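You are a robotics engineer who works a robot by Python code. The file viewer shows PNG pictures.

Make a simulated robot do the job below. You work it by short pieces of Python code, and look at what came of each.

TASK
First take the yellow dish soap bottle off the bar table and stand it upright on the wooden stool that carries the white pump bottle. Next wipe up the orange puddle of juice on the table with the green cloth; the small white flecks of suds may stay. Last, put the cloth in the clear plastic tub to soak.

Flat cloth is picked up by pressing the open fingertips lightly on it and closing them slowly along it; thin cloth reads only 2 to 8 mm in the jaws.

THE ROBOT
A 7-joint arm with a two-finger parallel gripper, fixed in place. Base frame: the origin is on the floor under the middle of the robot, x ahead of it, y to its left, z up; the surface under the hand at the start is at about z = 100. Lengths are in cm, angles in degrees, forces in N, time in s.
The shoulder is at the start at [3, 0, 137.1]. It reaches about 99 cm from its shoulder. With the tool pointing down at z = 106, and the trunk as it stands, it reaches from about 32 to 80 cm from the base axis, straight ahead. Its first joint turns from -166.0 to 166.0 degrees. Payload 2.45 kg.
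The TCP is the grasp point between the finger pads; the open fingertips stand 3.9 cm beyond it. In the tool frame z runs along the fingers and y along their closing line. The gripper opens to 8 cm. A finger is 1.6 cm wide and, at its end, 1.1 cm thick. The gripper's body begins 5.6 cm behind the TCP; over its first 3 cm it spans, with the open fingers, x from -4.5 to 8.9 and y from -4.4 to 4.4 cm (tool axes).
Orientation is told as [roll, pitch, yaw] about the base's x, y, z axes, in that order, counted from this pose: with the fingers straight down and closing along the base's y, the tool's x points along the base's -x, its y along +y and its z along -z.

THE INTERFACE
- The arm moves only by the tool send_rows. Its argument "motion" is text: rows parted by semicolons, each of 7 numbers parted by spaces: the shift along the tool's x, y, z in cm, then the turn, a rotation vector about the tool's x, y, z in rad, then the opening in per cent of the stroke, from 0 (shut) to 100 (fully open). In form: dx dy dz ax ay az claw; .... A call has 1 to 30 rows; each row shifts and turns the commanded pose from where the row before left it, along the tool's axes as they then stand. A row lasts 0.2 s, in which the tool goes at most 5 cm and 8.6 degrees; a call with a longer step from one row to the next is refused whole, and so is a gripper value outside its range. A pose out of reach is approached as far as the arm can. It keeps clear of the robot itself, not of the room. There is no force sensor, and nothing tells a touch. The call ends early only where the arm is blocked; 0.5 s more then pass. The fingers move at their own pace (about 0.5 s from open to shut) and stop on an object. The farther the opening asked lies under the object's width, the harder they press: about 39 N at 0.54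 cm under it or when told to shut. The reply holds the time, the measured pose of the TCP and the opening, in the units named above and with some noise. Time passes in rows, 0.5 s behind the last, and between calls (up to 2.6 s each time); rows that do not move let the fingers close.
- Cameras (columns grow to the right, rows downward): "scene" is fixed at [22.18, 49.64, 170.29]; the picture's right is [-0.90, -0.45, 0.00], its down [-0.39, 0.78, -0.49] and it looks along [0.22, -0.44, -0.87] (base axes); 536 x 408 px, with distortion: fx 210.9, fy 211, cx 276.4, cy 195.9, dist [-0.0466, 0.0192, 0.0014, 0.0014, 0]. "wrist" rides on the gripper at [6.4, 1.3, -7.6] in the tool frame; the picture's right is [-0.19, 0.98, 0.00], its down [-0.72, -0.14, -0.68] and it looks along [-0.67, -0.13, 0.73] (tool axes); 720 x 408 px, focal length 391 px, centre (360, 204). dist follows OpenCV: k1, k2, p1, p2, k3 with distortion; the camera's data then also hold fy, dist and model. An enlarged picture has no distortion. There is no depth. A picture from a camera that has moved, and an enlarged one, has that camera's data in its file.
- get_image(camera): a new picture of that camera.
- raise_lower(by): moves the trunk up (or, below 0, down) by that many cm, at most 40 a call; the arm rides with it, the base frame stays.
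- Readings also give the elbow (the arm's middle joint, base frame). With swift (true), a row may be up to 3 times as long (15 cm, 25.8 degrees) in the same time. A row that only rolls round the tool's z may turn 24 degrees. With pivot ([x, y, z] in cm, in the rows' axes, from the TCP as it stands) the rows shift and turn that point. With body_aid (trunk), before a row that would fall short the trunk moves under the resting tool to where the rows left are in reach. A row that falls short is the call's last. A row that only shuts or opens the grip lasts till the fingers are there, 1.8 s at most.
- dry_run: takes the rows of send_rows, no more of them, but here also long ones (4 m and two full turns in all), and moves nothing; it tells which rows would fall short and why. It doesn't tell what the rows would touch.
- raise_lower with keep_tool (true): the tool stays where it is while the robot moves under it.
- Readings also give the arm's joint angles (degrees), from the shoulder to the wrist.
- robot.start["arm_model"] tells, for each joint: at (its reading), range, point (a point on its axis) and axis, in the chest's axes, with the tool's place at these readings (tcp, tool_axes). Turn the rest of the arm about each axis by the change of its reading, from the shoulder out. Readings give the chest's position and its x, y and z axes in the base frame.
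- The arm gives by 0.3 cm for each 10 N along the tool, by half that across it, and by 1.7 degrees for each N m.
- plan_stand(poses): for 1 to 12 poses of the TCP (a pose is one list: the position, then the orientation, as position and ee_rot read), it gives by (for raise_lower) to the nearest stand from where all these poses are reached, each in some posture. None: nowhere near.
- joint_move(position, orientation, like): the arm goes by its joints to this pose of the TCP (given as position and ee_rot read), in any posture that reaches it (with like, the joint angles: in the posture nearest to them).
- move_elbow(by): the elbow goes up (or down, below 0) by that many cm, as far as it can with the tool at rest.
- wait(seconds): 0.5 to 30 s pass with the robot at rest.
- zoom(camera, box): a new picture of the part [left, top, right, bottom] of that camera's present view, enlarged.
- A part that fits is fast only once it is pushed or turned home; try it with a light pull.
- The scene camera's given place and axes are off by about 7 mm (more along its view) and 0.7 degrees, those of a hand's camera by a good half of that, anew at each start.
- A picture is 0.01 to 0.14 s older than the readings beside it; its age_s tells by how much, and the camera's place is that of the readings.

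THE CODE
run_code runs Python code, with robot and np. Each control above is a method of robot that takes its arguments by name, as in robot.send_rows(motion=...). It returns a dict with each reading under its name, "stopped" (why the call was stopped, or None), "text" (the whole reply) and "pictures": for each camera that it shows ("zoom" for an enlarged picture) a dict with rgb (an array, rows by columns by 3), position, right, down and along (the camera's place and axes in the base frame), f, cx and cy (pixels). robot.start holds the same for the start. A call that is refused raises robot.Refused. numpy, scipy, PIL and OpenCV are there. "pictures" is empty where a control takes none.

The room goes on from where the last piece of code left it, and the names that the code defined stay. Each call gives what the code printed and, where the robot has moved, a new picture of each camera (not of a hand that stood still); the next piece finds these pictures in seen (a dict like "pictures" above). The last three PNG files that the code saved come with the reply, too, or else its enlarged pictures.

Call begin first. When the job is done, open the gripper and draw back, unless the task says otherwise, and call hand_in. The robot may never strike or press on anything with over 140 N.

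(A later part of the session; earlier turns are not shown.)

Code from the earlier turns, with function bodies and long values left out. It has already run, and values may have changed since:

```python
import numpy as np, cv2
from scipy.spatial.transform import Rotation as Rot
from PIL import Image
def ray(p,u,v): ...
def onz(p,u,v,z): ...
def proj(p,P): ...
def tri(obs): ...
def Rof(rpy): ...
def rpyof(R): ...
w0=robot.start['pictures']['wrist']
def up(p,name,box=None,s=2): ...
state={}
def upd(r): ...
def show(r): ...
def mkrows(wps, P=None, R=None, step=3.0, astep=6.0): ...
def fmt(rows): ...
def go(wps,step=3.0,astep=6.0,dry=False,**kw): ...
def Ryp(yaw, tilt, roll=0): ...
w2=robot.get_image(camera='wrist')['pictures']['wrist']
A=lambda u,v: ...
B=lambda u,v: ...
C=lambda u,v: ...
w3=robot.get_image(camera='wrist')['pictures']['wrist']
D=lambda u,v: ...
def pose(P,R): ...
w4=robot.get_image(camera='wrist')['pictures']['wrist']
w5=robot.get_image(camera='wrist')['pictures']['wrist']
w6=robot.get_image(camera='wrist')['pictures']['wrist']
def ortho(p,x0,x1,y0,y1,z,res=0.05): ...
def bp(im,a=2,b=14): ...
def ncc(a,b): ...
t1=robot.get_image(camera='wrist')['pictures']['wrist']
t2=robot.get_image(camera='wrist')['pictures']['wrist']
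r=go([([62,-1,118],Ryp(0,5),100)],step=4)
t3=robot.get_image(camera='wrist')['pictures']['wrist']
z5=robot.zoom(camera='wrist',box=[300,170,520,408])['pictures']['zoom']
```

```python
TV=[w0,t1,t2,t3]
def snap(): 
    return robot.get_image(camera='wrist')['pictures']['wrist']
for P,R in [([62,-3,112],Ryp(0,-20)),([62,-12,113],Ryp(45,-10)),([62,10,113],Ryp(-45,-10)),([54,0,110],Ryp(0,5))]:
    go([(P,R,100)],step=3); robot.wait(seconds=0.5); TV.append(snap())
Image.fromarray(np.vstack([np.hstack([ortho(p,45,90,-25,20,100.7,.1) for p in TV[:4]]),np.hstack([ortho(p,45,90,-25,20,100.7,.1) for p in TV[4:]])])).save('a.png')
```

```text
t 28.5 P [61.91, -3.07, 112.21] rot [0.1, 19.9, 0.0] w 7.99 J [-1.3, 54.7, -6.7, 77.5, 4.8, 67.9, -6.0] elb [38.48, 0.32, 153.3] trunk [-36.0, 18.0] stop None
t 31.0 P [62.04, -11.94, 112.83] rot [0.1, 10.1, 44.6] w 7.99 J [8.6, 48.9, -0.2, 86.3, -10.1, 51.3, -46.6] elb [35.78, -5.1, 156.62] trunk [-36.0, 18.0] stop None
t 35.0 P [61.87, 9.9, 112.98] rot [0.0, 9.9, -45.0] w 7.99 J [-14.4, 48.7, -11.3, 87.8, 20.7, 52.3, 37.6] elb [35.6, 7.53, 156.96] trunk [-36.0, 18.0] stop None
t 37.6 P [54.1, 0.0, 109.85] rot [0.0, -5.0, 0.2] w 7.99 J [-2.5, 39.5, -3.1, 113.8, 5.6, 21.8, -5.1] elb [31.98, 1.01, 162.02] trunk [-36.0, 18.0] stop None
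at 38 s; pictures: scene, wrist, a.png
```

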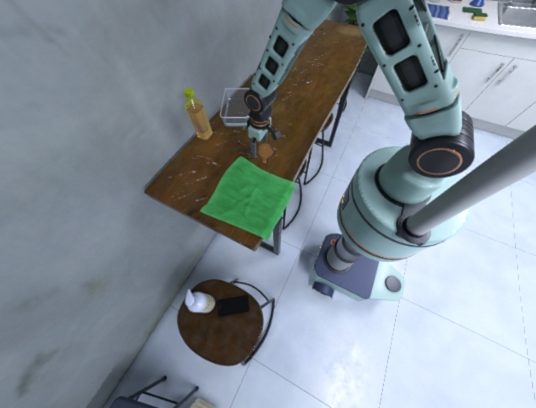

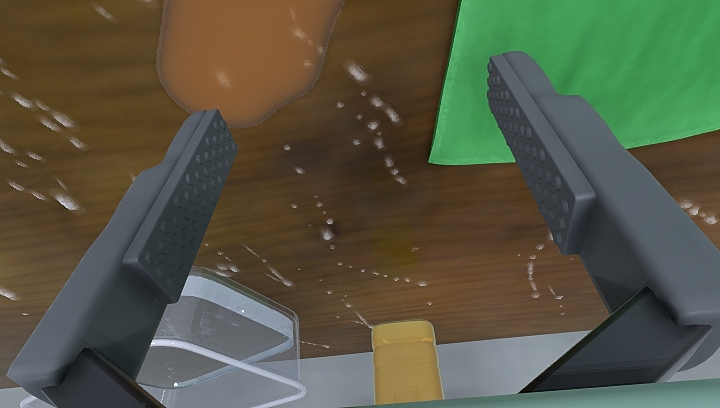

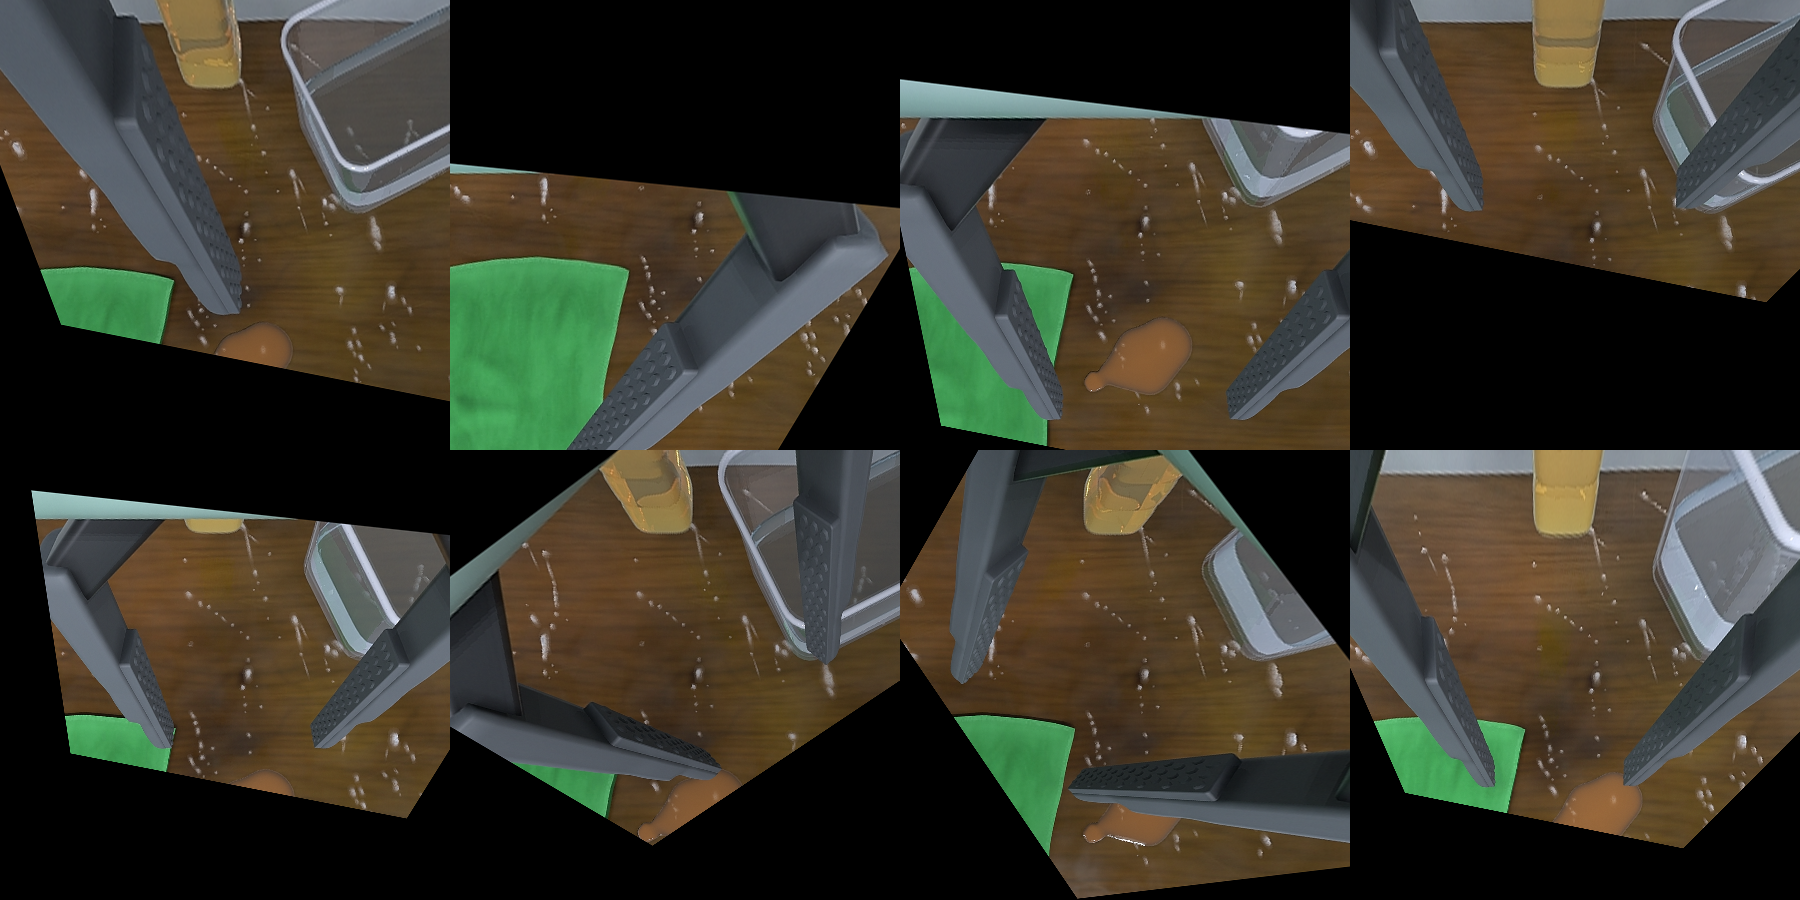

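```python
from scipy.optimize import least_squares
def woodmask(im):
    hsv=cv2.cvtColor(im,cv2.COLOR_RGB2HSV); m=((hsv[...,0]>3)&(hsv[...,0]<28)&(hsv[...,1]>70)&(hsv[...,2]>25)&(hsv[...,2]<150)).astype('u1')
    return cv2.morphologyEx(m,cv2.MORPH_CLOSE,np.ones((13,13),'u1'))
def matches(V,box,z,h=22,sr=18,st=25,thr=.75,res=.1):
    O=[ortho(p,*box,z,res) for p in V]; M=[woodmask(o) for o in O]; G=[bp(o,1.2,8) for o in O]; out=[]
    for i in range(len(V)):
        for j in range(i+1,len(V)):
            H,W=G[i].shape
            for a in range(h+sr,H-h-sr,st):
                for b in range(h+sr,W-h-sr,st):
                    if M[i][a-h:a+h+1,b-h:b+h+1].min()==0 or M[j][a-h:a+h+1,b-h:b+h+1].min()==0: continue
                    S=cv2.matchTemplate(G[j][a-h-sr:a+h+sr+1,b-h-sr:b+h+sr+1],G[i][a-h:a+h+1,b-h:b+h+1],cv2.TM_CCOEFF_NORMED)
                    k,l=np.unravel_index(S.argmax(),S.shape)
                    if S[k,l]<thr or min(k,l)==0 or max(k,l)==2*sr: continue
                    dk=.5*(S[k-1,l]-S[k+1,l])/(S[k-1,l]-2*S[k,l]+S[k+1,l]); dl=.5*(S[k,l-1]-S[k,l+1])/(S[k,l-1]-2*S[k,l]+S[k,l+1])
                    Pi=[box[1]-a*res,box[3]-b*res,z]; Pj=[box[1]-(a+k+dk-sr)*res,box[3]-(b+l+dl-sr)*res,z]
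                    out.append((i,j,*proj(V[i],Pi),*proj(V[j],Pj)))
    return np.array(out)
SV=[w2,w3,w4,w5,w6]
mT=matches(TV,(45,88,-25,20),100.7); mS=matches(SV,(24,66,44,80),62.4,h=25,st=20,thr=.7)
print(len(mT),len(mS))
ALL=TV+SV; m=np.vstack([mT,mS+np.array([len(TV),len(TV),0,0,0,0])]); isS=np.r_[np.zeros(len(mT)),np.ones(len(mS))].astype(int)
Cs=np.array([p['position'] for p in ALL]); Rs=np.array([np.stack([p['right'],p['down'],p['along']],1) for p in ALL]); n=len(ALL)
I=m[:,0].astype(int);J=m[:,1].astype(int)
def resid(x):
    zt=x[:2]; dt=x[2:5]; dr=x[5:8]; e=x[8:].reshape(n,6)
    Rr=Rot.from_rotvec(np.radians(e[:,3:])).as_matrix()@Rs@Rot.from_rotvec(np.radians(dr)).as_matrix(); Cc=Cs+Rs@dt+e[:,:3]
    def hit(K,u,v):
        d=np.einsum('nij,nj->ni',Rr[K],np.stack([(u-360)/391.3,(v-204)/391.3,np.ones_like(u)],1)); return (Cc[K]+d*((zt[isS]-Cc[K][:,2])/d[:,2])[:,None])[:,:2]
    r=(hit(I,m[:,2],m[:,3])-hit(J,m[:,4],m[:,5])).ravel()/0.05
    r=np.sign(r)*np.sqrt(np.log1p(r*r))*0.6
    return np.r_[r,dt/.3,dr/.3,(e/np.array([.08,.08,.08,.15,.15,.15])).ravel()]
x0=np.r_[100.7,62.4,np.zeros(6+6*n)]
sol=least_squares(resid,x0); x=sol.x; cov=np.linalg.inv(sol.jac.T@sol.jac)
print(x[:8],np.sqrt(np.diag(cov))[:8]); print(x[8:].reshape(n,6)); print(np.median(np.abs(sol.fun[:2*len(m)])))
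```

```text
693 644
[100.2   62.41   0.26   0.08   0.7    0.27  -0.13   0.35] [0.17 0.2  0.09 0.11 0.15 0.07 0.1  0.14]
[[ 0.06  0.    0.01 -0.04 -0.04 -0.03]
 [-0.03 -0.01 -0.04  0.04  0.13 -0.01]
 [-0.07 -0.05 -0.01  0.05  0.09 -0.07]
 [ 0.02 -0.01 -0.03 -0.05  0.03  0.01]
 [ 0.01  0.07 -0.02  0.09 -0.    0.02]
 [-0.02 -0.02  0.04  0.03  0.01  0.01]
 [-0.03 -0.    0.04  0.04  0.01  0.03]
 [ 0.05  0.02  0.01  0.03  0.01 -0.08]
 [ 0.04  0.03 -0.04  0.06 -0.05 -0.09]
 [-0.01 -0.03  0.06 -0.02 -0.05  0.06]
 [-0.07  0.06 -0.05  0.06 -0.02  0.01]
 [-0.03 -0.02  0.04 -0.   -0.    0.02]
 [ 0.07 -0.04 -0.02 -0.07 -0.02 -0.02]]
0.11602799722267329
at 38 s; pictures: none, as the robot has not moved
```

```python
DT=x[2:5].copy(); DR=x[5:8].copy(); ZT=100.2; ZS=62.4
def fix(p):
    R=np.stack([p['right'],p['down'],p['along']],1); q=dict(p); q['position']=np.array(p['position'])+R@DT
    R=R@Rot.from_rotvec(np.radians(DR)).as_matrix(); q['right'],q['down'],q['along']=R.T; return q
def grid(im,box,res,stp=2):
    im=im.copy(); x0,x1,y0,y1=box
    for X in range(int(np.ceil(x0/stp))*stp,int(x1)+1,stp):
        a=int(round((x1-X)/res)); cv2.line(im,(0,a),(14,a),(255,255,0),1); cv2.putText(im,str(X),(16,a+4),0,.4,(255,255,0),1)
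        for Y in range(int(np.ceil(y0/stp))*stp,int(y1)+1,stp): cv2.circle(im,(int(round((y1-Y)/res)),a),1,(0,255,255),-1)
    for Y in range(int(np.ceil(y0/stp))*stp,int(y1)+1,stp):
        b=int(round((y1-Y)/res)); cv2.putText(im,str(Y),(b-8,12),0,.4,(255,255,0),1)
    return im
box=(78,92,-8,7)
Image.fromarray(np.hstack([grid(ortho(fix(p),*box,ZT,.03),box,.03) for p in (z5,TV[5],TV[6])])).save('a.png')
box=(44,66,-16,8)
Image.fromarray(grid(ortho(fix(t2),*box,ZT,.03),box,.03)).save('b.png')
box=(32,68,0,38)
Image.fromarray(grid(ortho(fix(t1),*box,ZT+.3,.04),box,.04)).save('c.png')
```

```text
at 38 s; pictures: a.png, b.png, c.png
```

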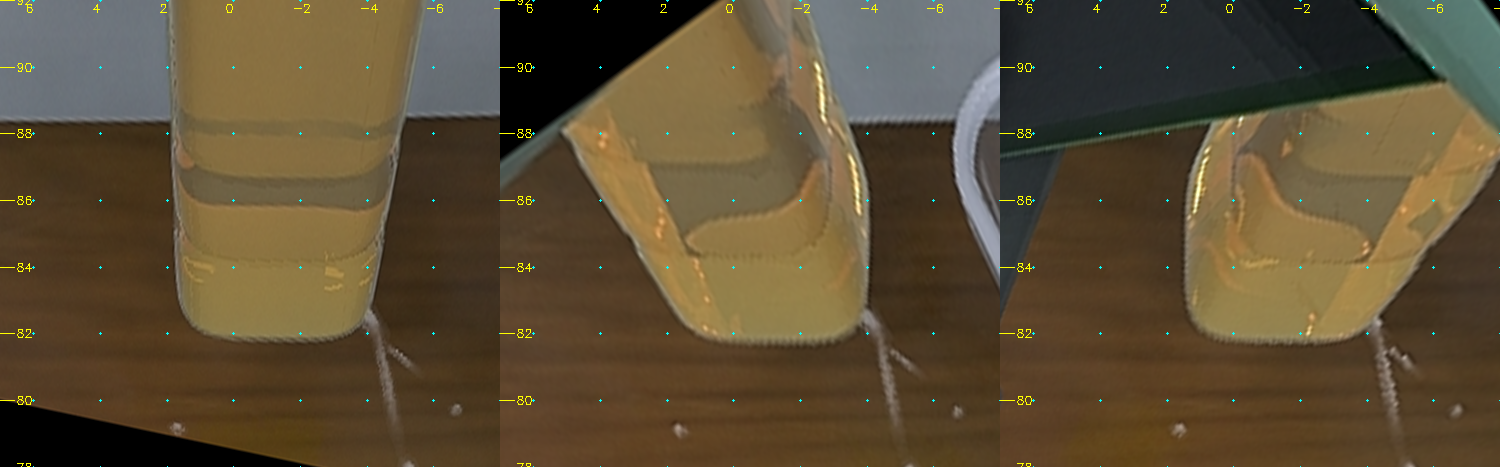

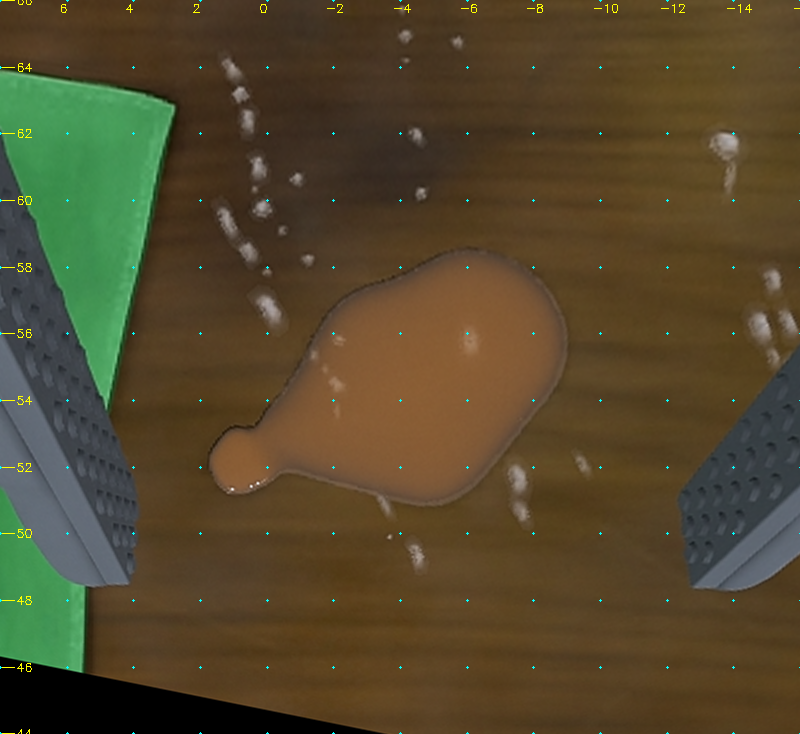

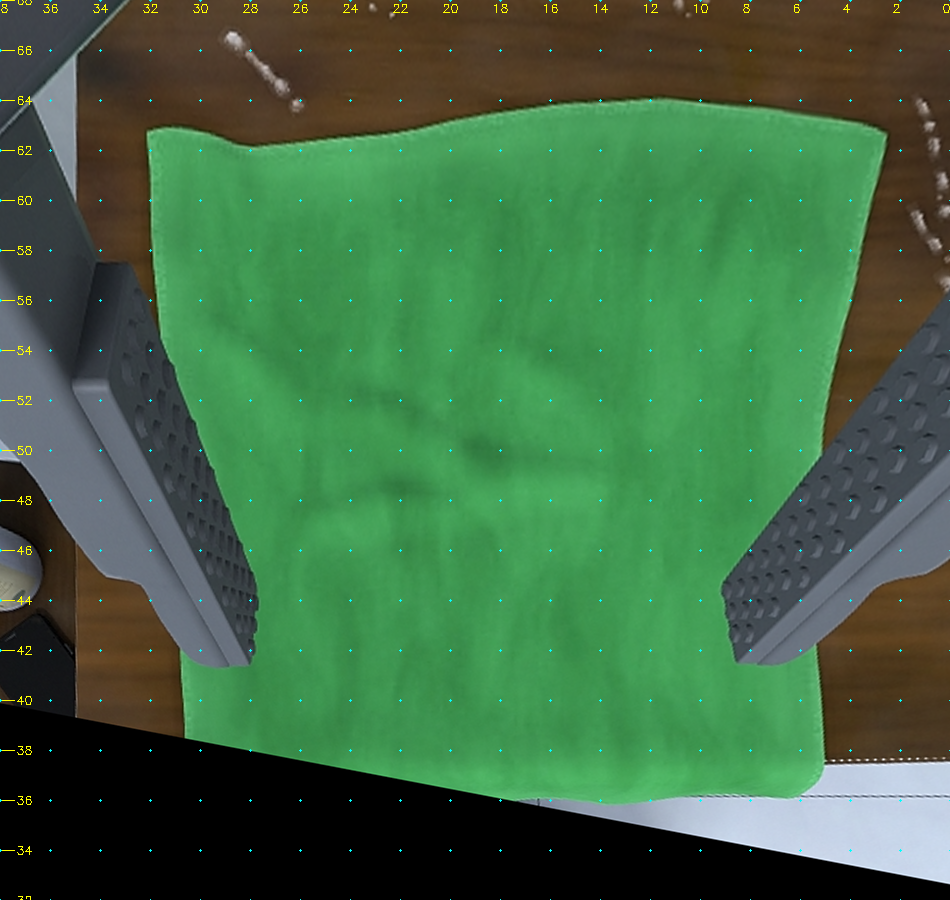

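```python
go([([56,-1.3,120],Ryp(0,10),100)],step=3)
r=upd(robot.raise_lower(by=-10,keep_tool=True)); show(r)
Rg=Ryp(0,75)
go([([66,-1.27,118],Ryp(0,45),100),([72,-1.27,113],Rg,100),([83.9,-1.27,111.5],Rg,100)],dry=True)
```

```text
t 39.4 P [56.12, -1.32, 120.0] rot [0.0, -9.6, 0.2] w 7.99 J [-1.5, 28.7, -3.9, 112.4, 4.6, 29.3, -5.7] elb [25.9, 0.31, 166.86] trunk [-36.0, 18.0] stop None
t 41.5 P [56.16, -1.33, 120.05] rot [0.0, -9.7, 0.3] w 7.99 J [-3.3, 20.2, -6.1, 107.9, 3.7, 42.3, -4.9] elb [20.91, 0.76, 160.07] trunk [-26.0, 28.0] stop None
every row is in reach
at 42 s; pictures: scene, wrist
```

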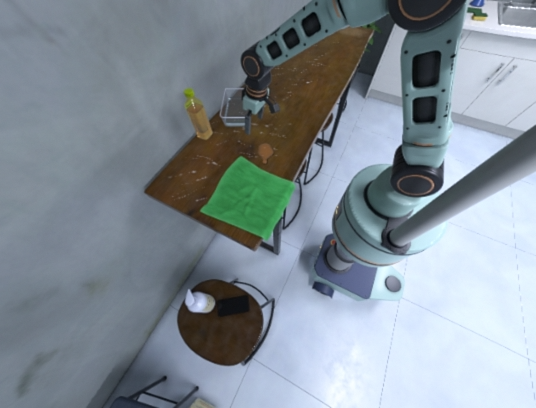

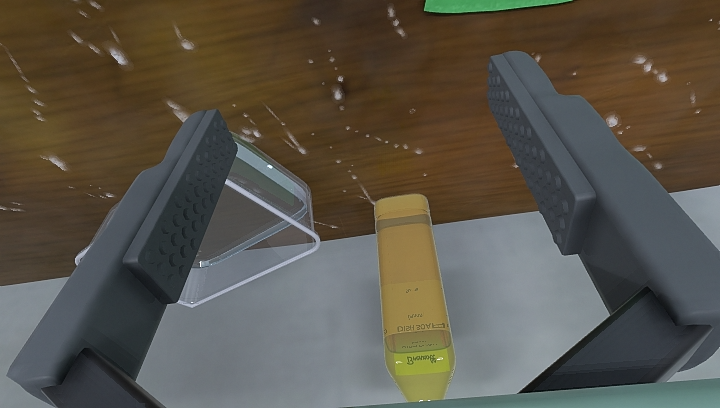

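```python
go([([66,-1.27,118],Ryp(0,45),100),([73,-1.27,113],Rg,100)],step=2,astep=5)
zz=robot.zoom(camera='scene',box=[170,70,300,170])
```

```text
t 44.9 P [73.13, -1.58, 113.27] rot [1.7, -75.2, -1.9] w 7.99 J [10.7, 43.4, 11.4, 111.5, -0.3, -49.4, -7.5] elb [33.46, -4.78, 150.28] trunk [-26.0, 28.0] stop None
at 45 s; pictures: scene, wrist, 057_zoom.png
```

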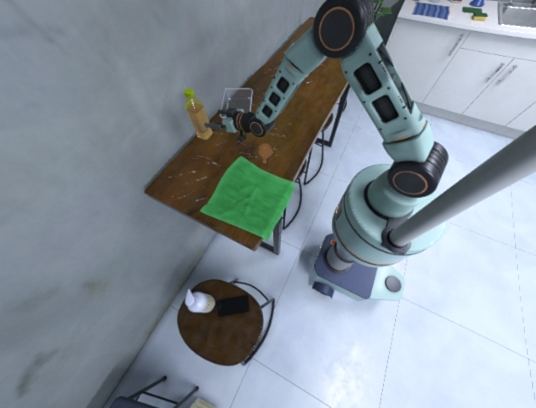

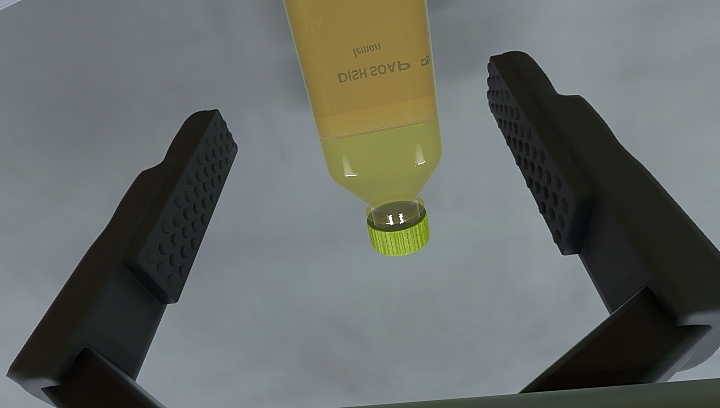

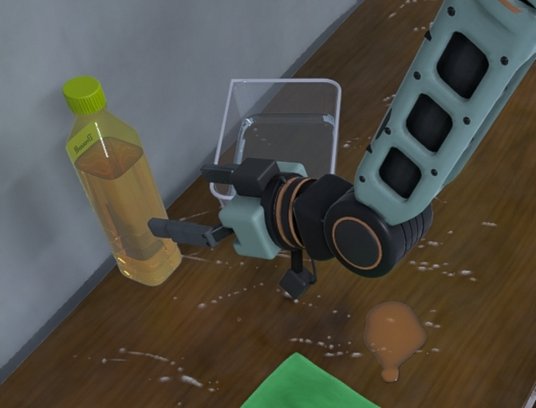

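```python
def onx(p,u,v,X):
    o,d=ray(p,u,v); return o+d*(X-o[0])/d[0]
p=fix(seen['wrist'])
print([onx(p,*uv,82.4) for uv in [(284,0),(427,0),(320,138),(439,120),(330,175),(442,155)]], onx(p,399,255,83.0))
go([([78,-1.27,111.7],Rg,100)],step=1.5)
zz=robot.zoom(camera='scene',box=[175,80,275,160])
```

```text
[array([ 82.4 ,  -3.96, 108.78]), array([ 82.4 ,   1.74, 109.95]), array([ 82.4 ,  -3.97, 114.77]), array([ 82.4 ,   1.68, 114.94]), array([ 82.4 ,  -3.95, 116.74]), array([ 82.4 ,   1.63, 116.68])] [ 83.    -1.36 122.57]
t 46.1 P [77.89, -1.16, 111.57] rot [-0.7, -75.0, 0.5] w 7.99 J [9.0, 49.0, 10.6, 101.5, 0.5, -44.9, -8.7] elb [35.99, -4.27, 147.29] trunk [-26.0, 28.0] stop None
at 46 s; pictures: scene, wrist, 060_zoom.png
```

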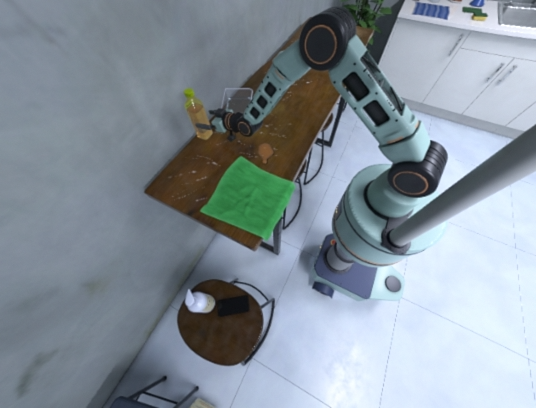

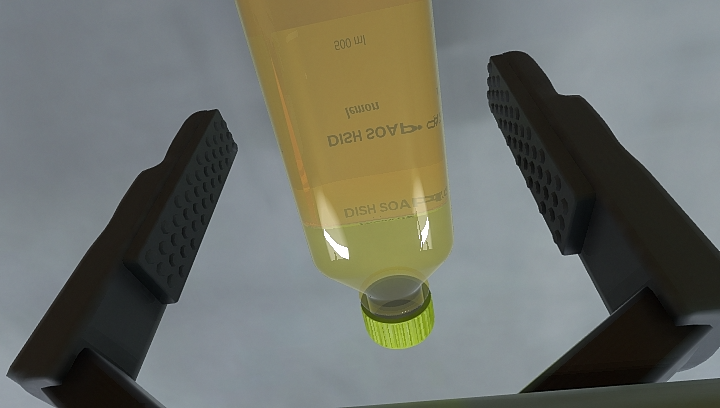

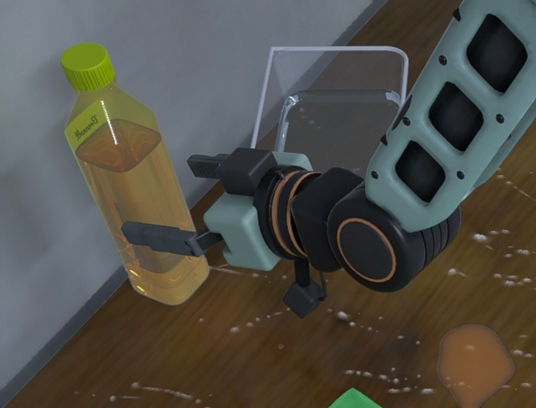

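```python
go([([83.6,-1.18,111.5],Rg,100)],step=1.0)
zz=robot.zoom(camera='scene',box=[175,80,275,160])
```

```text
t 47.7 P [83.49, -1.04, 111.31] rot [-0.9, -74.9, 0.7] w 7.99 J [7.7, 54.2, 10.0, 89.2, 1.1, -38.0, -9.3] elb [38.04, -4.01, 143.84] trunk [-26.0, 28.0] stop None
at 48 s; pictures: scene, wrist, 063_zoom.png
```

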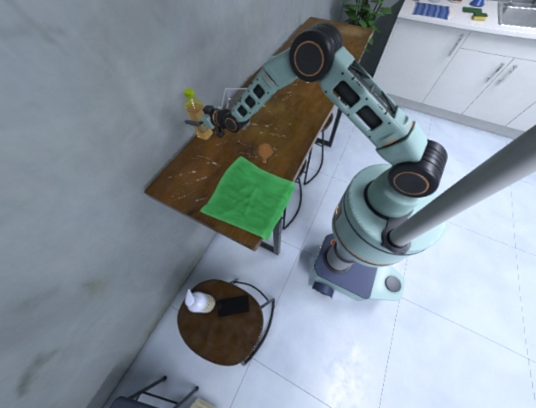

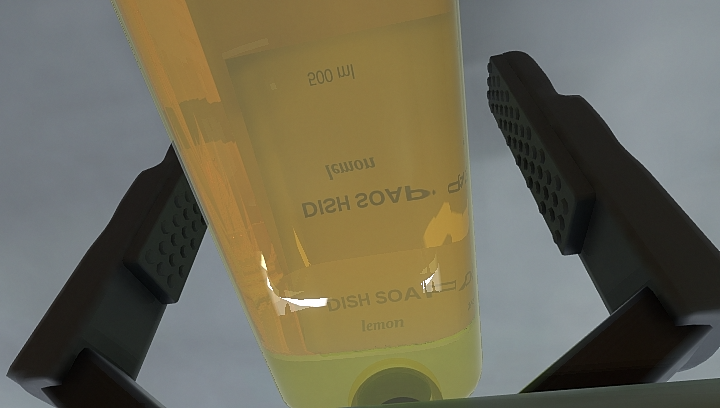

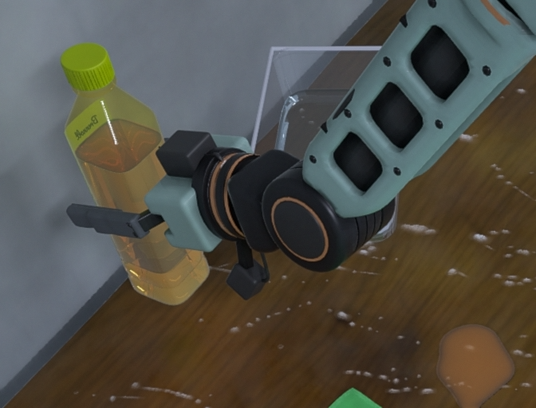

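```python
camT=fix(dict(position=np.array([6.4,1.3,-7.6]),right=None,down=None,along=None,f=391.3,cx=360,cy=204) | {k:state['R'].T@seen['wrist'][k] for k in ('right','down','along')} | {'position':state['R'].T@(seen['wrist']['position']-state['P'])})
print(camT)
def ony(p,u,v,Y):
    o,d=ray(p,u,v); return o+d*(Y-o[1])/d[1]
print([ony(camT,*uv,4) for uv in [(561,253),(578,198),(490,58),(488,100)]],[ony(camT,*uv,-4) for uv in [(178,302),(140,258),(218,110),(238,148)]])
go([([83.5,-1.17,111.35],Rg,100)],step=1.0)
r=upd(robot.send_rows(motion='0 0 0 0 0 0 85; 0 0 0 0 0 0 78; 0 0 0 0 0 0 72; 0 0 0 0 0 0 66; 0 0 0 0 0 0 55; 0 0 0 0 0 0 50; 0 0 0 0 0 0 50')); show(r)
zz=robot.zoom(camera='scene',box=[175,80,275,160])
```

```text
{'position': array([ 5.81,  1.53, -7.23]), 'right': array([-0.2 ,  0.98, -0.  ]), 'down': array([-0.72, -0.15, -0.68]), 'along': array([-0.67, -0.13,  0.73]), 'f': 391.3, 'cx': 360, 'cy': 204}
[array([-0.22,  4.  , -2.67]), array([ 1.25,  4.  , -2.79]), array([1.16, 4.  , 2.68]), array([-0.1 ,  4.  ,  2.79])] [array([-0.85, -4.  , -2.24]), array([ 0.68, -4.  , -2.2 ]), array([ 0.69, -4.  ,  3.69]), array([-0.81, -4.  ,  3.75])]
t 48.3 P [83.52, -1.19, 111.4] rot [0.0, -75.4, 0.3] w 7.99 J [8.3, 54.3, 10.4, 89.3, -0.3, -38.4, -8.6] elb [38.08, -4.43, 143.89] trunk [-26.0, 28.0] stop None
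t 51.1 P [83.26, -1.26, 111.42] rot [-0.3, -75.5, 0.5] w 5.88 J [8.2, 54.2, 10.3, 89.4, -0.1, -38.5, -8.7] elb [37.73, -4.2, 143.75] trunk [-26.0, 28.0] stop None
at 51 s; pictures: scene, wrist, 067_zoom.png
```

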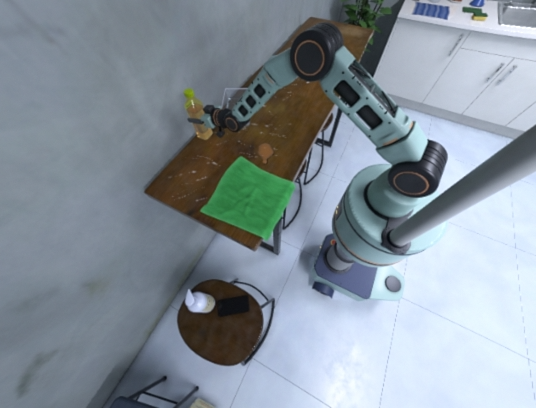

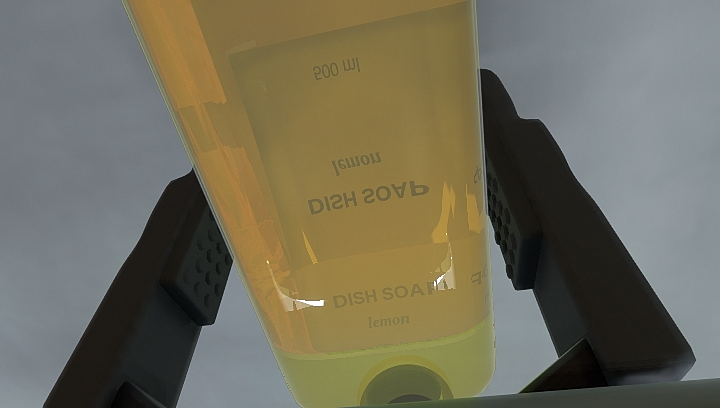

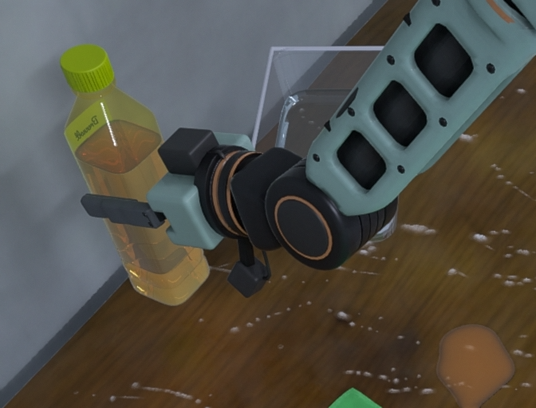

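```python
Pg=state['P'].copy(); Rgm=state['R'].copy(); wg=seen['wrist']
go([([83.0,-1.2,115],Rg,50,0.8),([78,2,121],Rg,50,1.5)])
zz=robot.zoom(camera='scene',box=[165,70,285,170])
```

```text
t 53.9 P [78.37, 2.05, 121.12] rot [0.4, -74.4, -0.1] w 5.95 J [5.8, 38.9, 10.5, 101.0, 6.8, -34.3, -11.3] elb [31.42, -2.11, 152.35] trunk [-26.0, 28.0] stop None
at 54 s; pictures: scene, wrist, 070_zoom.png
```

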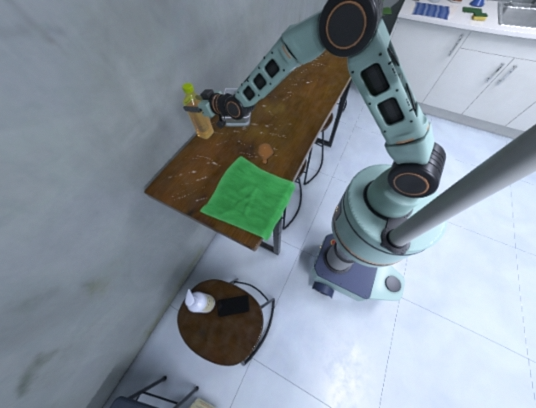

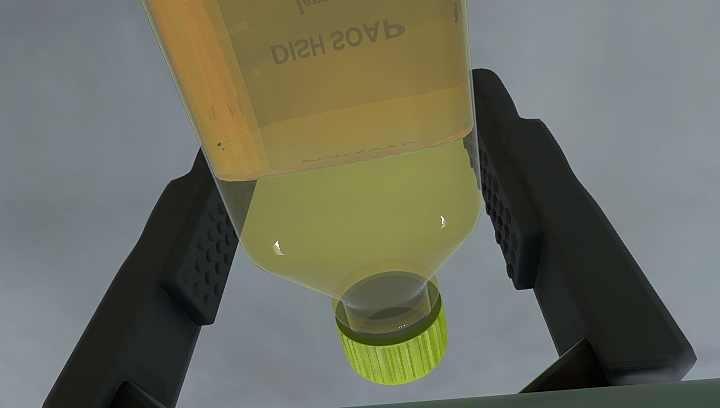

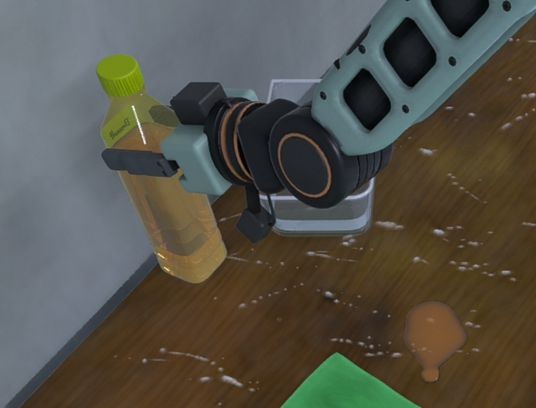

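```python
def captop(p):
    hsv=cv2.cvtColor(p['rgb'],cv2.COLOR_RGB2HSV); mk=((hsv[...,0]>28)&(hsv[...,0]<48)&(hsv[...,1]>150)&(hsv[...,2]>110)).astype('u1')
    mk=cv2.morphologyEx(mk,cv2.MORPH_OPEN,np.ones((3,3),'u1')); vs,us=np.nonzero(mk)
    if len(vs)<50: return None
    v=vs.max(); return us[vs>=v-1].mean(),v
c=captop(seen['wrist']); zc=onx(fix(seen['wrist']),*c,state['P'][0]-0.3); print(c,zc)
p=snap(); c2=captop(p); zc2=onx(fix(p),*c2,state['P'][0]-0.3); print(c2,zc2)
drop=zc2[2]-122.57; print('bottom above table',drop)
drop=float(np.clip(drop,0,7))
P=state['P'].copy()
if drop>1.5: wps=[(P-[0,0,drop-1.2],Rg,0,2.5),(P-[0,0,drop+0.3],Rg,0,0.6)]
else: wps=[(P-[0,0,drop+0.3],Rg,0,0.6)]
go(wps)
zz=robot.zoom(camera='scene',box=[165,70,285,170])
```

```text
(np.float64(389.6), np.int64(383)) [ 78.07   1.92 127.8 ]
(np.float64(391.1034482758621), np.int64(383)) [ 78.07   1.97 127.8 ]
bottom above table 5.232771048084572
t 55.2 P [78.36, 2.01, 115.94] rot [0.7, -75.5, -0.9] w 5.95 J [5.5, 44.6, 10.2, 101.2, 5.6, -41.3, -10.5] elb [33.8, -2.29, 149.3] trunk [-26.0, 28.0] stop None
at 55 s; pictures: scene, wrist, 074_zoom.png
```

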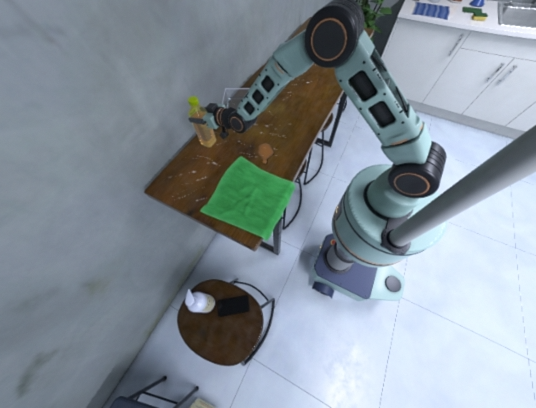

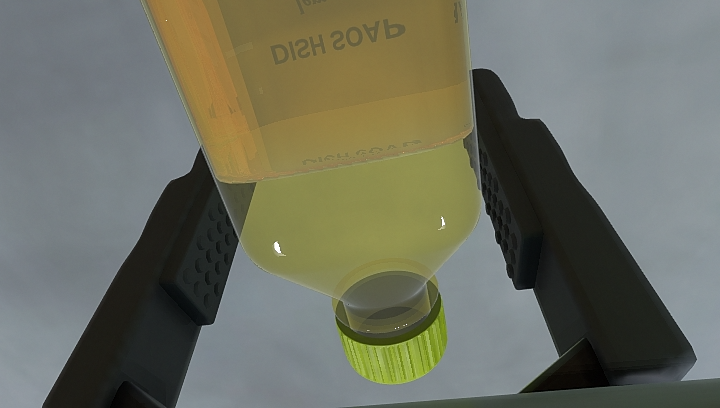

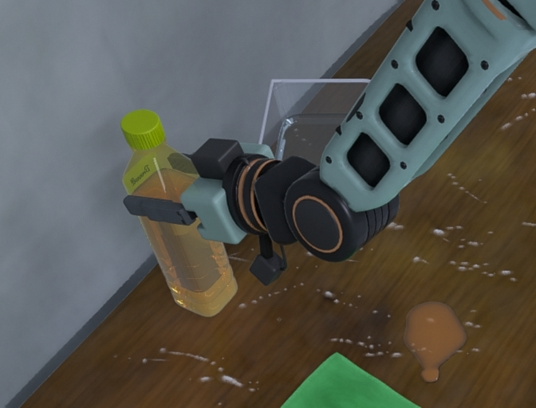

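```python
r=upd(robot.send_rows(motion='0 0 0 0 0 0 70; 0 0 0 0 0 0 76; 0 0 0 0 0 0 82; 0 0 0 0 0 0 90; 0 0 0 0 0 0 100; 0 0 0 0 0 0 100')); show(r)
pa=snap()
go([([78.6,2.0,111.4],Rg,100)],step=1.0)
pb=snap()
Image.fromarray(np.vstack([pa['rgb'],pb['rgb']])).save('a.png')
zz=robot.zoom(camera='scene',box=[165,70,285,170])
up(zz['pictures']['zoom'],'b.png',None,1.5)
```

```text
t 57.3 P [78.29, 2.07, 115.61] rot [1.0, -75.4, -1.2] w 7.97 J [5.5, 44.8, 10.2, 101.3, 5.6, -41.4, -10.4] elb [34.41, -2.18, 149.22] trunk [-26.0, 28.0] stop None
t 58.9 P [78.75, 1.82, 111.28] rot [0.1, -74.9, -0.3] w 7.97 J [5.3, 49.5, 9.8, 99.7, 4.7, -44.1, -10.2] elb [36.44, -2.25, 146.32] trunk [-26.0, 28.0] stop None
at 59 s; pictures: scene, wrist, a.png, b.png
```

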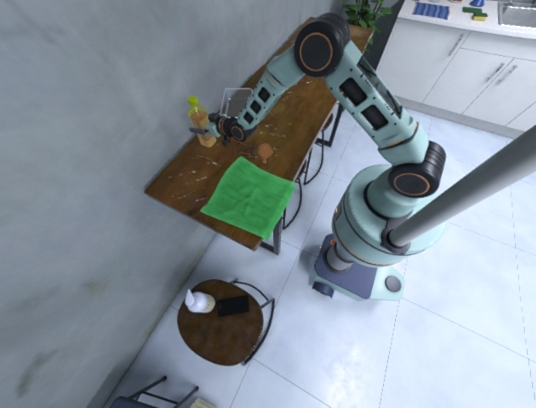

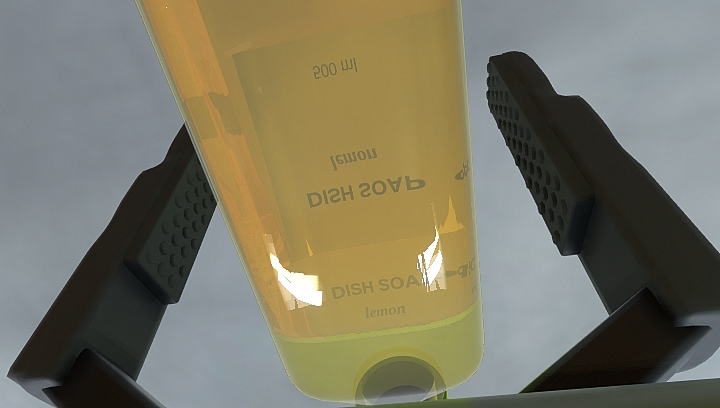

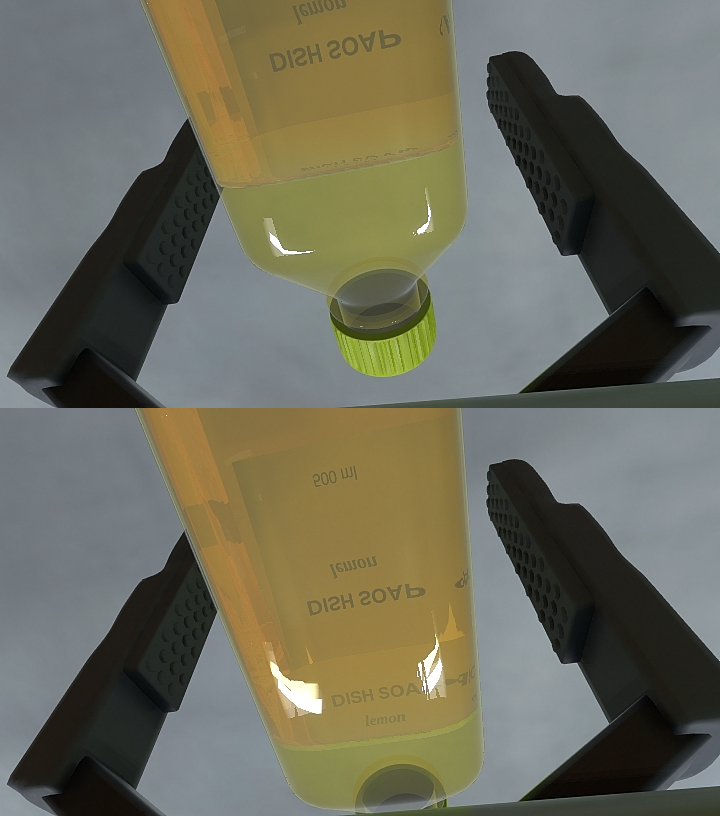

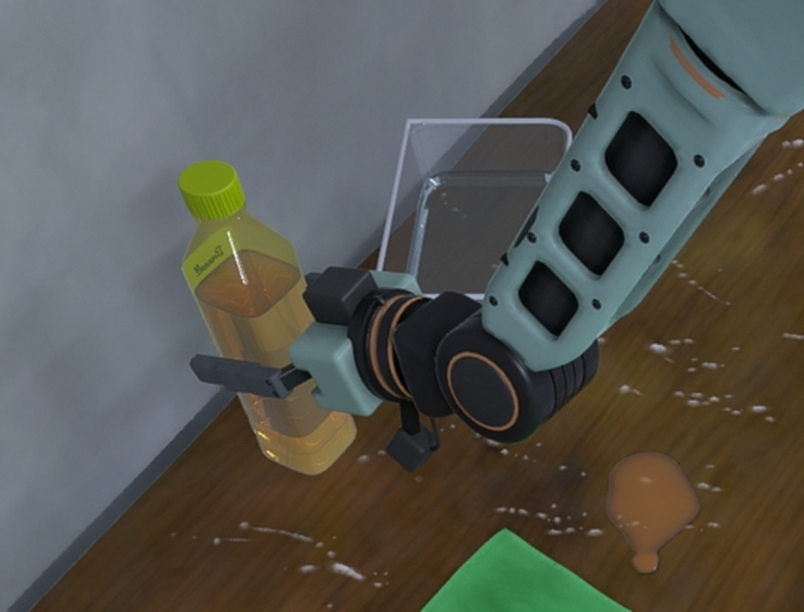

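```python
go([([79.3,1.95,111.3],Rg,100)],step=1.0)
r=upd(robot.send_rows(motion='0 0 0 0 0 0 85; 0 0 0 0 0 0 78; 0 0 0 0 0 0 72; 0 0 0 0 0 0 60; 0 0 0 0 0 0 0; 0 0 0 0 0 0 0')); show(r)
r=upd(robot.wait(seconds=1)); show(r)
Pg=state['P'].copy(); pa=snap()
go([(Pg+[0,0,2.5],state['R'],0)],step=0.5)
pb=snap()
r=upd(robot.wait(seconds=3)); show(r)
pc=snap()
Image.fromarray(np.vstack([pa['rgb'],pb['rgb'],pc['rgb']])).save('a.png')
```

```text
t 59.5 P [79.26, 1.9, 111.42] rot [-1.7, -75.0, 1.8] w 7.97 J [5.2, 50.0, 9.7, 98.7, 4.0, -43.7, -10.3] elb [36.48, -2.41, 146.25] trunk [-26.0, 28.0] stop None
t 61.6 P [79.27, 1.89, 111.41] rot [-0.7, -75.1, 0.8] w 5.88 J [5.2, 50.0, 9.8, 98.7, 4.1, -43.7, -10.2] elb [36.48, -2.41, 146.25] trunk [-26.0, 28.0] stop None
t 62.6 P [79.27, 1.89, 111.41] rot [-0.6, -75.1, 0.8] w 5.88 J [5.3, 50.0, 9.8, 98.7, 4.1, -43.7, -10.2] elb [36.48, -2.41, 146.25] trunk [-26.0, 28.0] stop None
t 64.2 P [79.22, 1.84, 113.78] rot [-0.4, -74.7, 0.7] w 5.88 J [5.3, 47.2, 9.8, 99.2, 4.7, -41.2, -10.2] elb [35.39, -2.1, 147.52] trunk [-26.0, 28.0] stop None
t 67.2 P [79.21, 1.84, 113.8] rot [-0.5, -75.0, 0.7] w 5.88 J [5.3, 47.2, 9.8, 99.2, 4.7, -41.2, -10.2] elb [35.39, -2.1, 147.52] trunk [-26.0, 28.0] stop None
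at 67 s; pictures: scene, wrist, a.png
```

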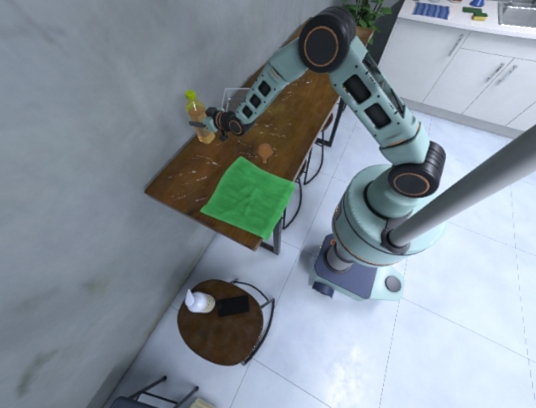

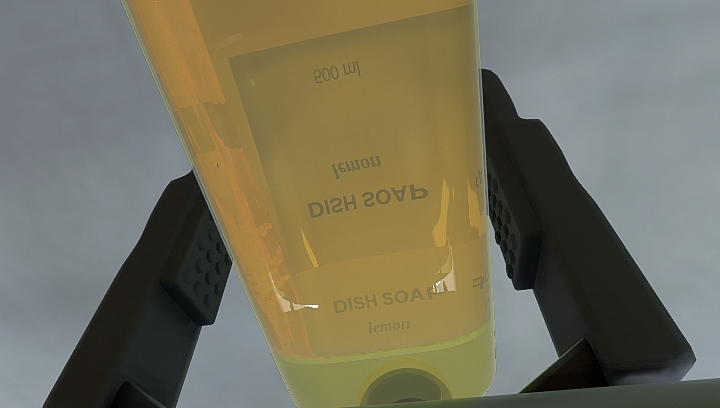

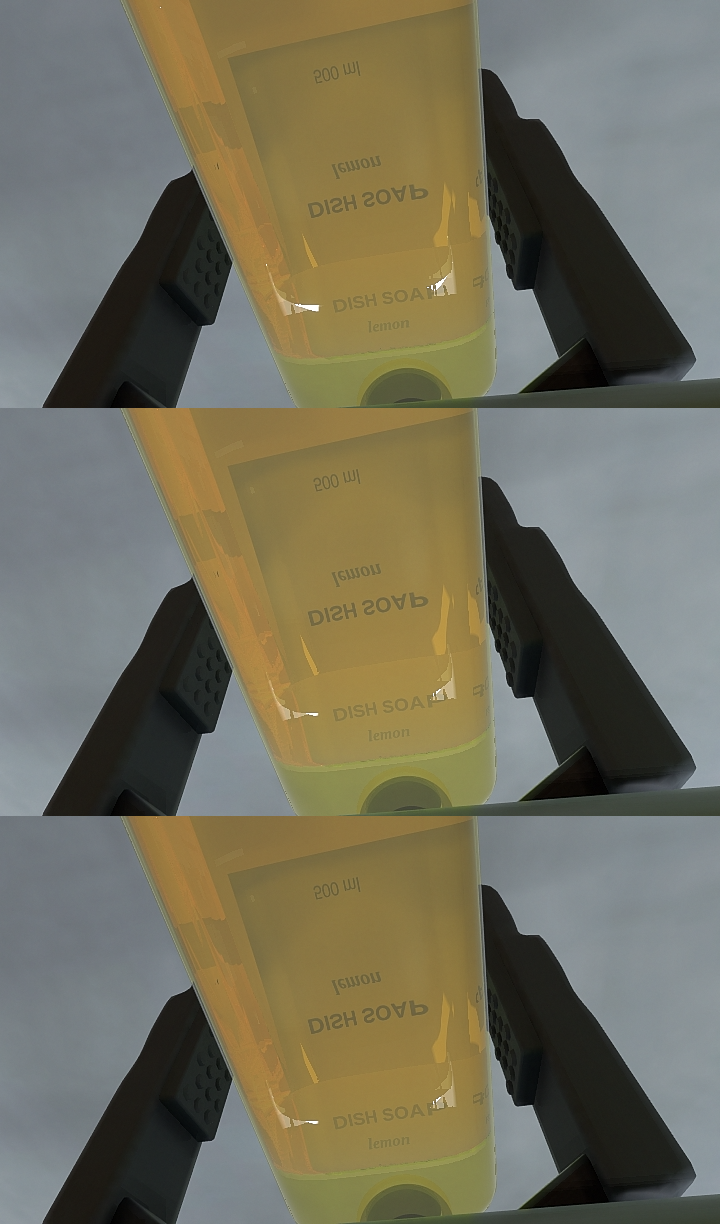

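```python
def slip(p,ref,box=(290,150,440,230)):
    g=lambda q:bp(q['rgb'],1,6); x0,y0,x1,y1=box
    S=cv2.matchTemplate(g(p),g(ref)[y0:y1,x0:x1],cv2.TM_CCOEFF_NORMED); k,l=np.unravel_index(S.argmax(),S.shape)
    return int(l-x0),int(k-y0),round(float(S.max()),2)
ref=pa
print(slip(pc,ref))
go([(state['P']+[-1,1,3],Rg,0)],step=1.7)
print(slip(snap(),ref))
```

```text
(0, 0, 0.97)
t 68.0 P [78.28, 2.98, 116.97] rot [-0.6, -74.8, 0.9] w 5.88 J [4.1, 43.2, 9.6, 101.4, 6.9, -39.6, -11.1] elb [33.73, -1.45, 149.99] trunk [-26.0, 28.0] stop None
(0, 0, 0.95)
at 68 s; pictures: scene, wrist
```

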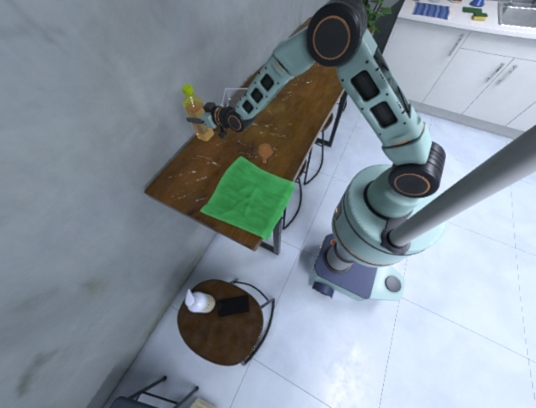

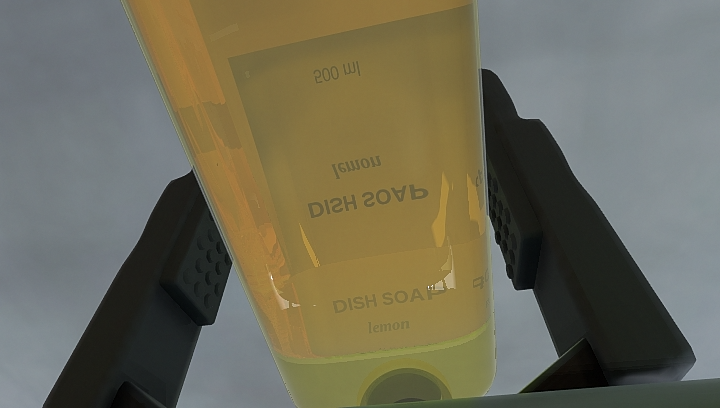

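```python
wps=[([77,6,120],Ryp(5,75),0,1.2)]
for a in (15,25,35,45,55,63):
    wps.append(([3+73.7*np.cos(np.radians(a)),73.7*np.sin(np.radians(a)),120],Ryp(a,75),0,2.5))
go(wps[:3]); print(slip(snap(),ref))
go(wps[3:]); print(slip(snap(),ref))
```

```text
t 71.7 P [69.76, 31.31, 119.83] rot [0.6, -74.9, 24.1] w 5.88 J [-11.3, 39.6, 18.5, 104.5, 6.2, -38.3, -15.7] elb [31.07, 6.81, 152.07] trunk [-26.0, 28.0] stop None
(0, 0, 0.9)
t 76.9 P [36.58, 65.48, 119.75] rot [-0.1, -75.3, 62.8] w 5.88 J [-40.8, 41.9, 29.5, 104.8, 8.9, -39.4, -25.4] elb [24.05, 20.67, 151.32] trunk [-26.0, 28.0] stop None
(0, 0, 0.96)
at 77 s; pictures: scene, wrist
```

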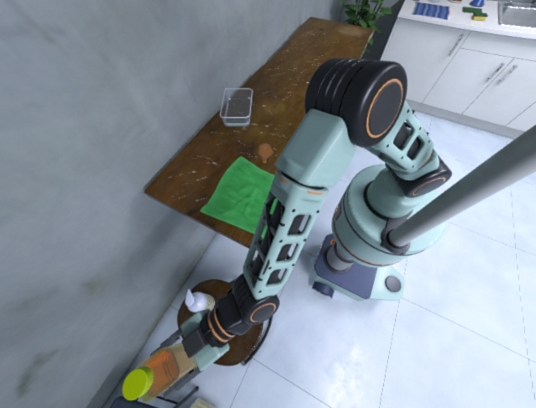

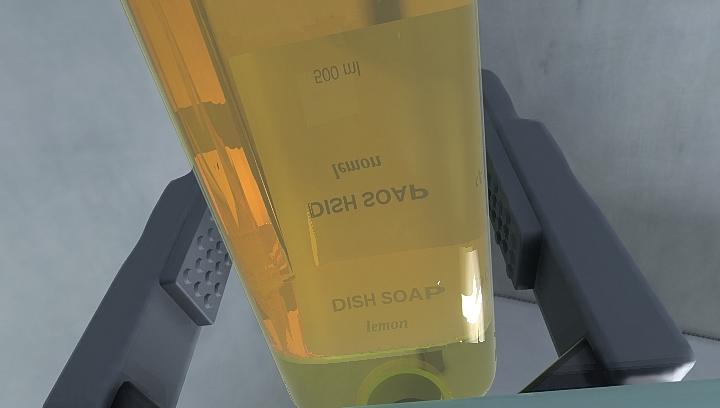

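```python
r=upd(robot.move_elbow(by=3)); show(r)
r=upd(robot.raise_lower(by=-12)); show(r); print(slip(snap(),ref))
```

```text
t 78.2 P [36.59, 65.53, 119.72] rot [0.0, -75.3, 62.8] w 5.88 J [-54.3, 38.6, 11.4, 104.7, 3.6, -38.2, -9.6] elb [18.78, 23.48, 152.09] trunk [-26.0, 28.0] stop None
t 80.3 P [36.48, 65.63, 107.79] rot [0.0, -75.3, 62.8] w 5.88 J [-54.8, 38.6, 10.7, 104.8, 3.5, -38.4, -9.1] elb [18.6, 23.67, 140.8] trunk [-14.0, 40.0] stop None
(0, 0, 0.97)
at 80 s; pictures: scene, wrist
```

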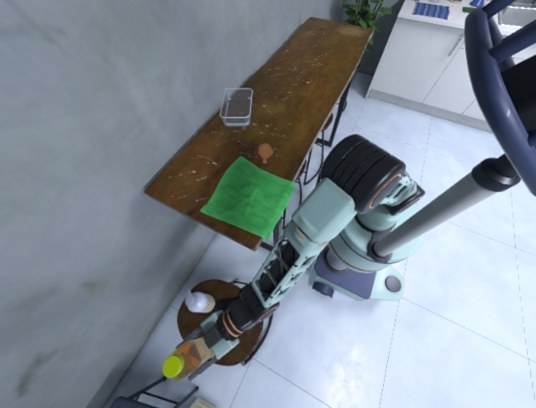

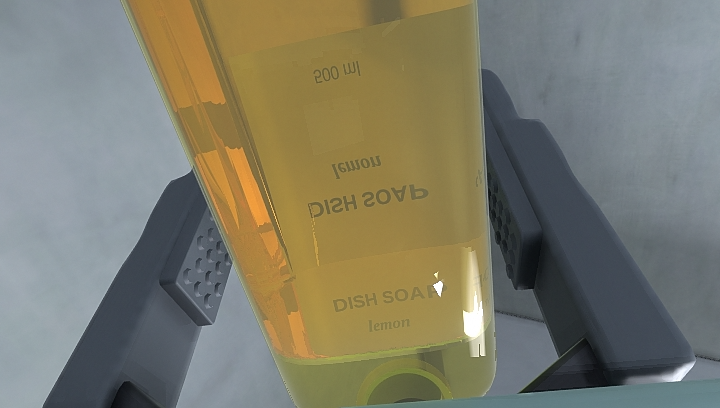

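```python
r=upd(robot.raise_lower(by=-10)); show(r)
Rp=Ryp(63,75)
go([([36.8,65.9,73],Rp,0)],dry=True)
go([([36.8,65.9,88],Rp,0)],step=1.5)
print(slip(snap(),ref))
zz=robot.zoom(camera='scene',box=[150,220,330,390])
```

```text
t 82.2 P [36.46, 65.62, 97.93] rot [-0.1, -75.1, 62.8] w 5.88 J [-54.8, 38.5, 10.8, 104.8, 3.6, -38.2, -9.2] elb [18.86, 23.51, 130.65] trunk [-4.0, 50.0] stop None
every row is in reach
t 84.0 P [36.8, 65.78, 87.91] rot [-0.1, -75.0, 63.3] w 5.88 J [-54.5, 49.9, 10.8, 103.1, 0.5, -47.5, -8.8] elb [21.64, 27.34, 124.47] trunk [-4.0, 50.0] stop None
(0, 0, 0.97)
at 84 s; pictures: scene, wrist, 107_zoom.png
```

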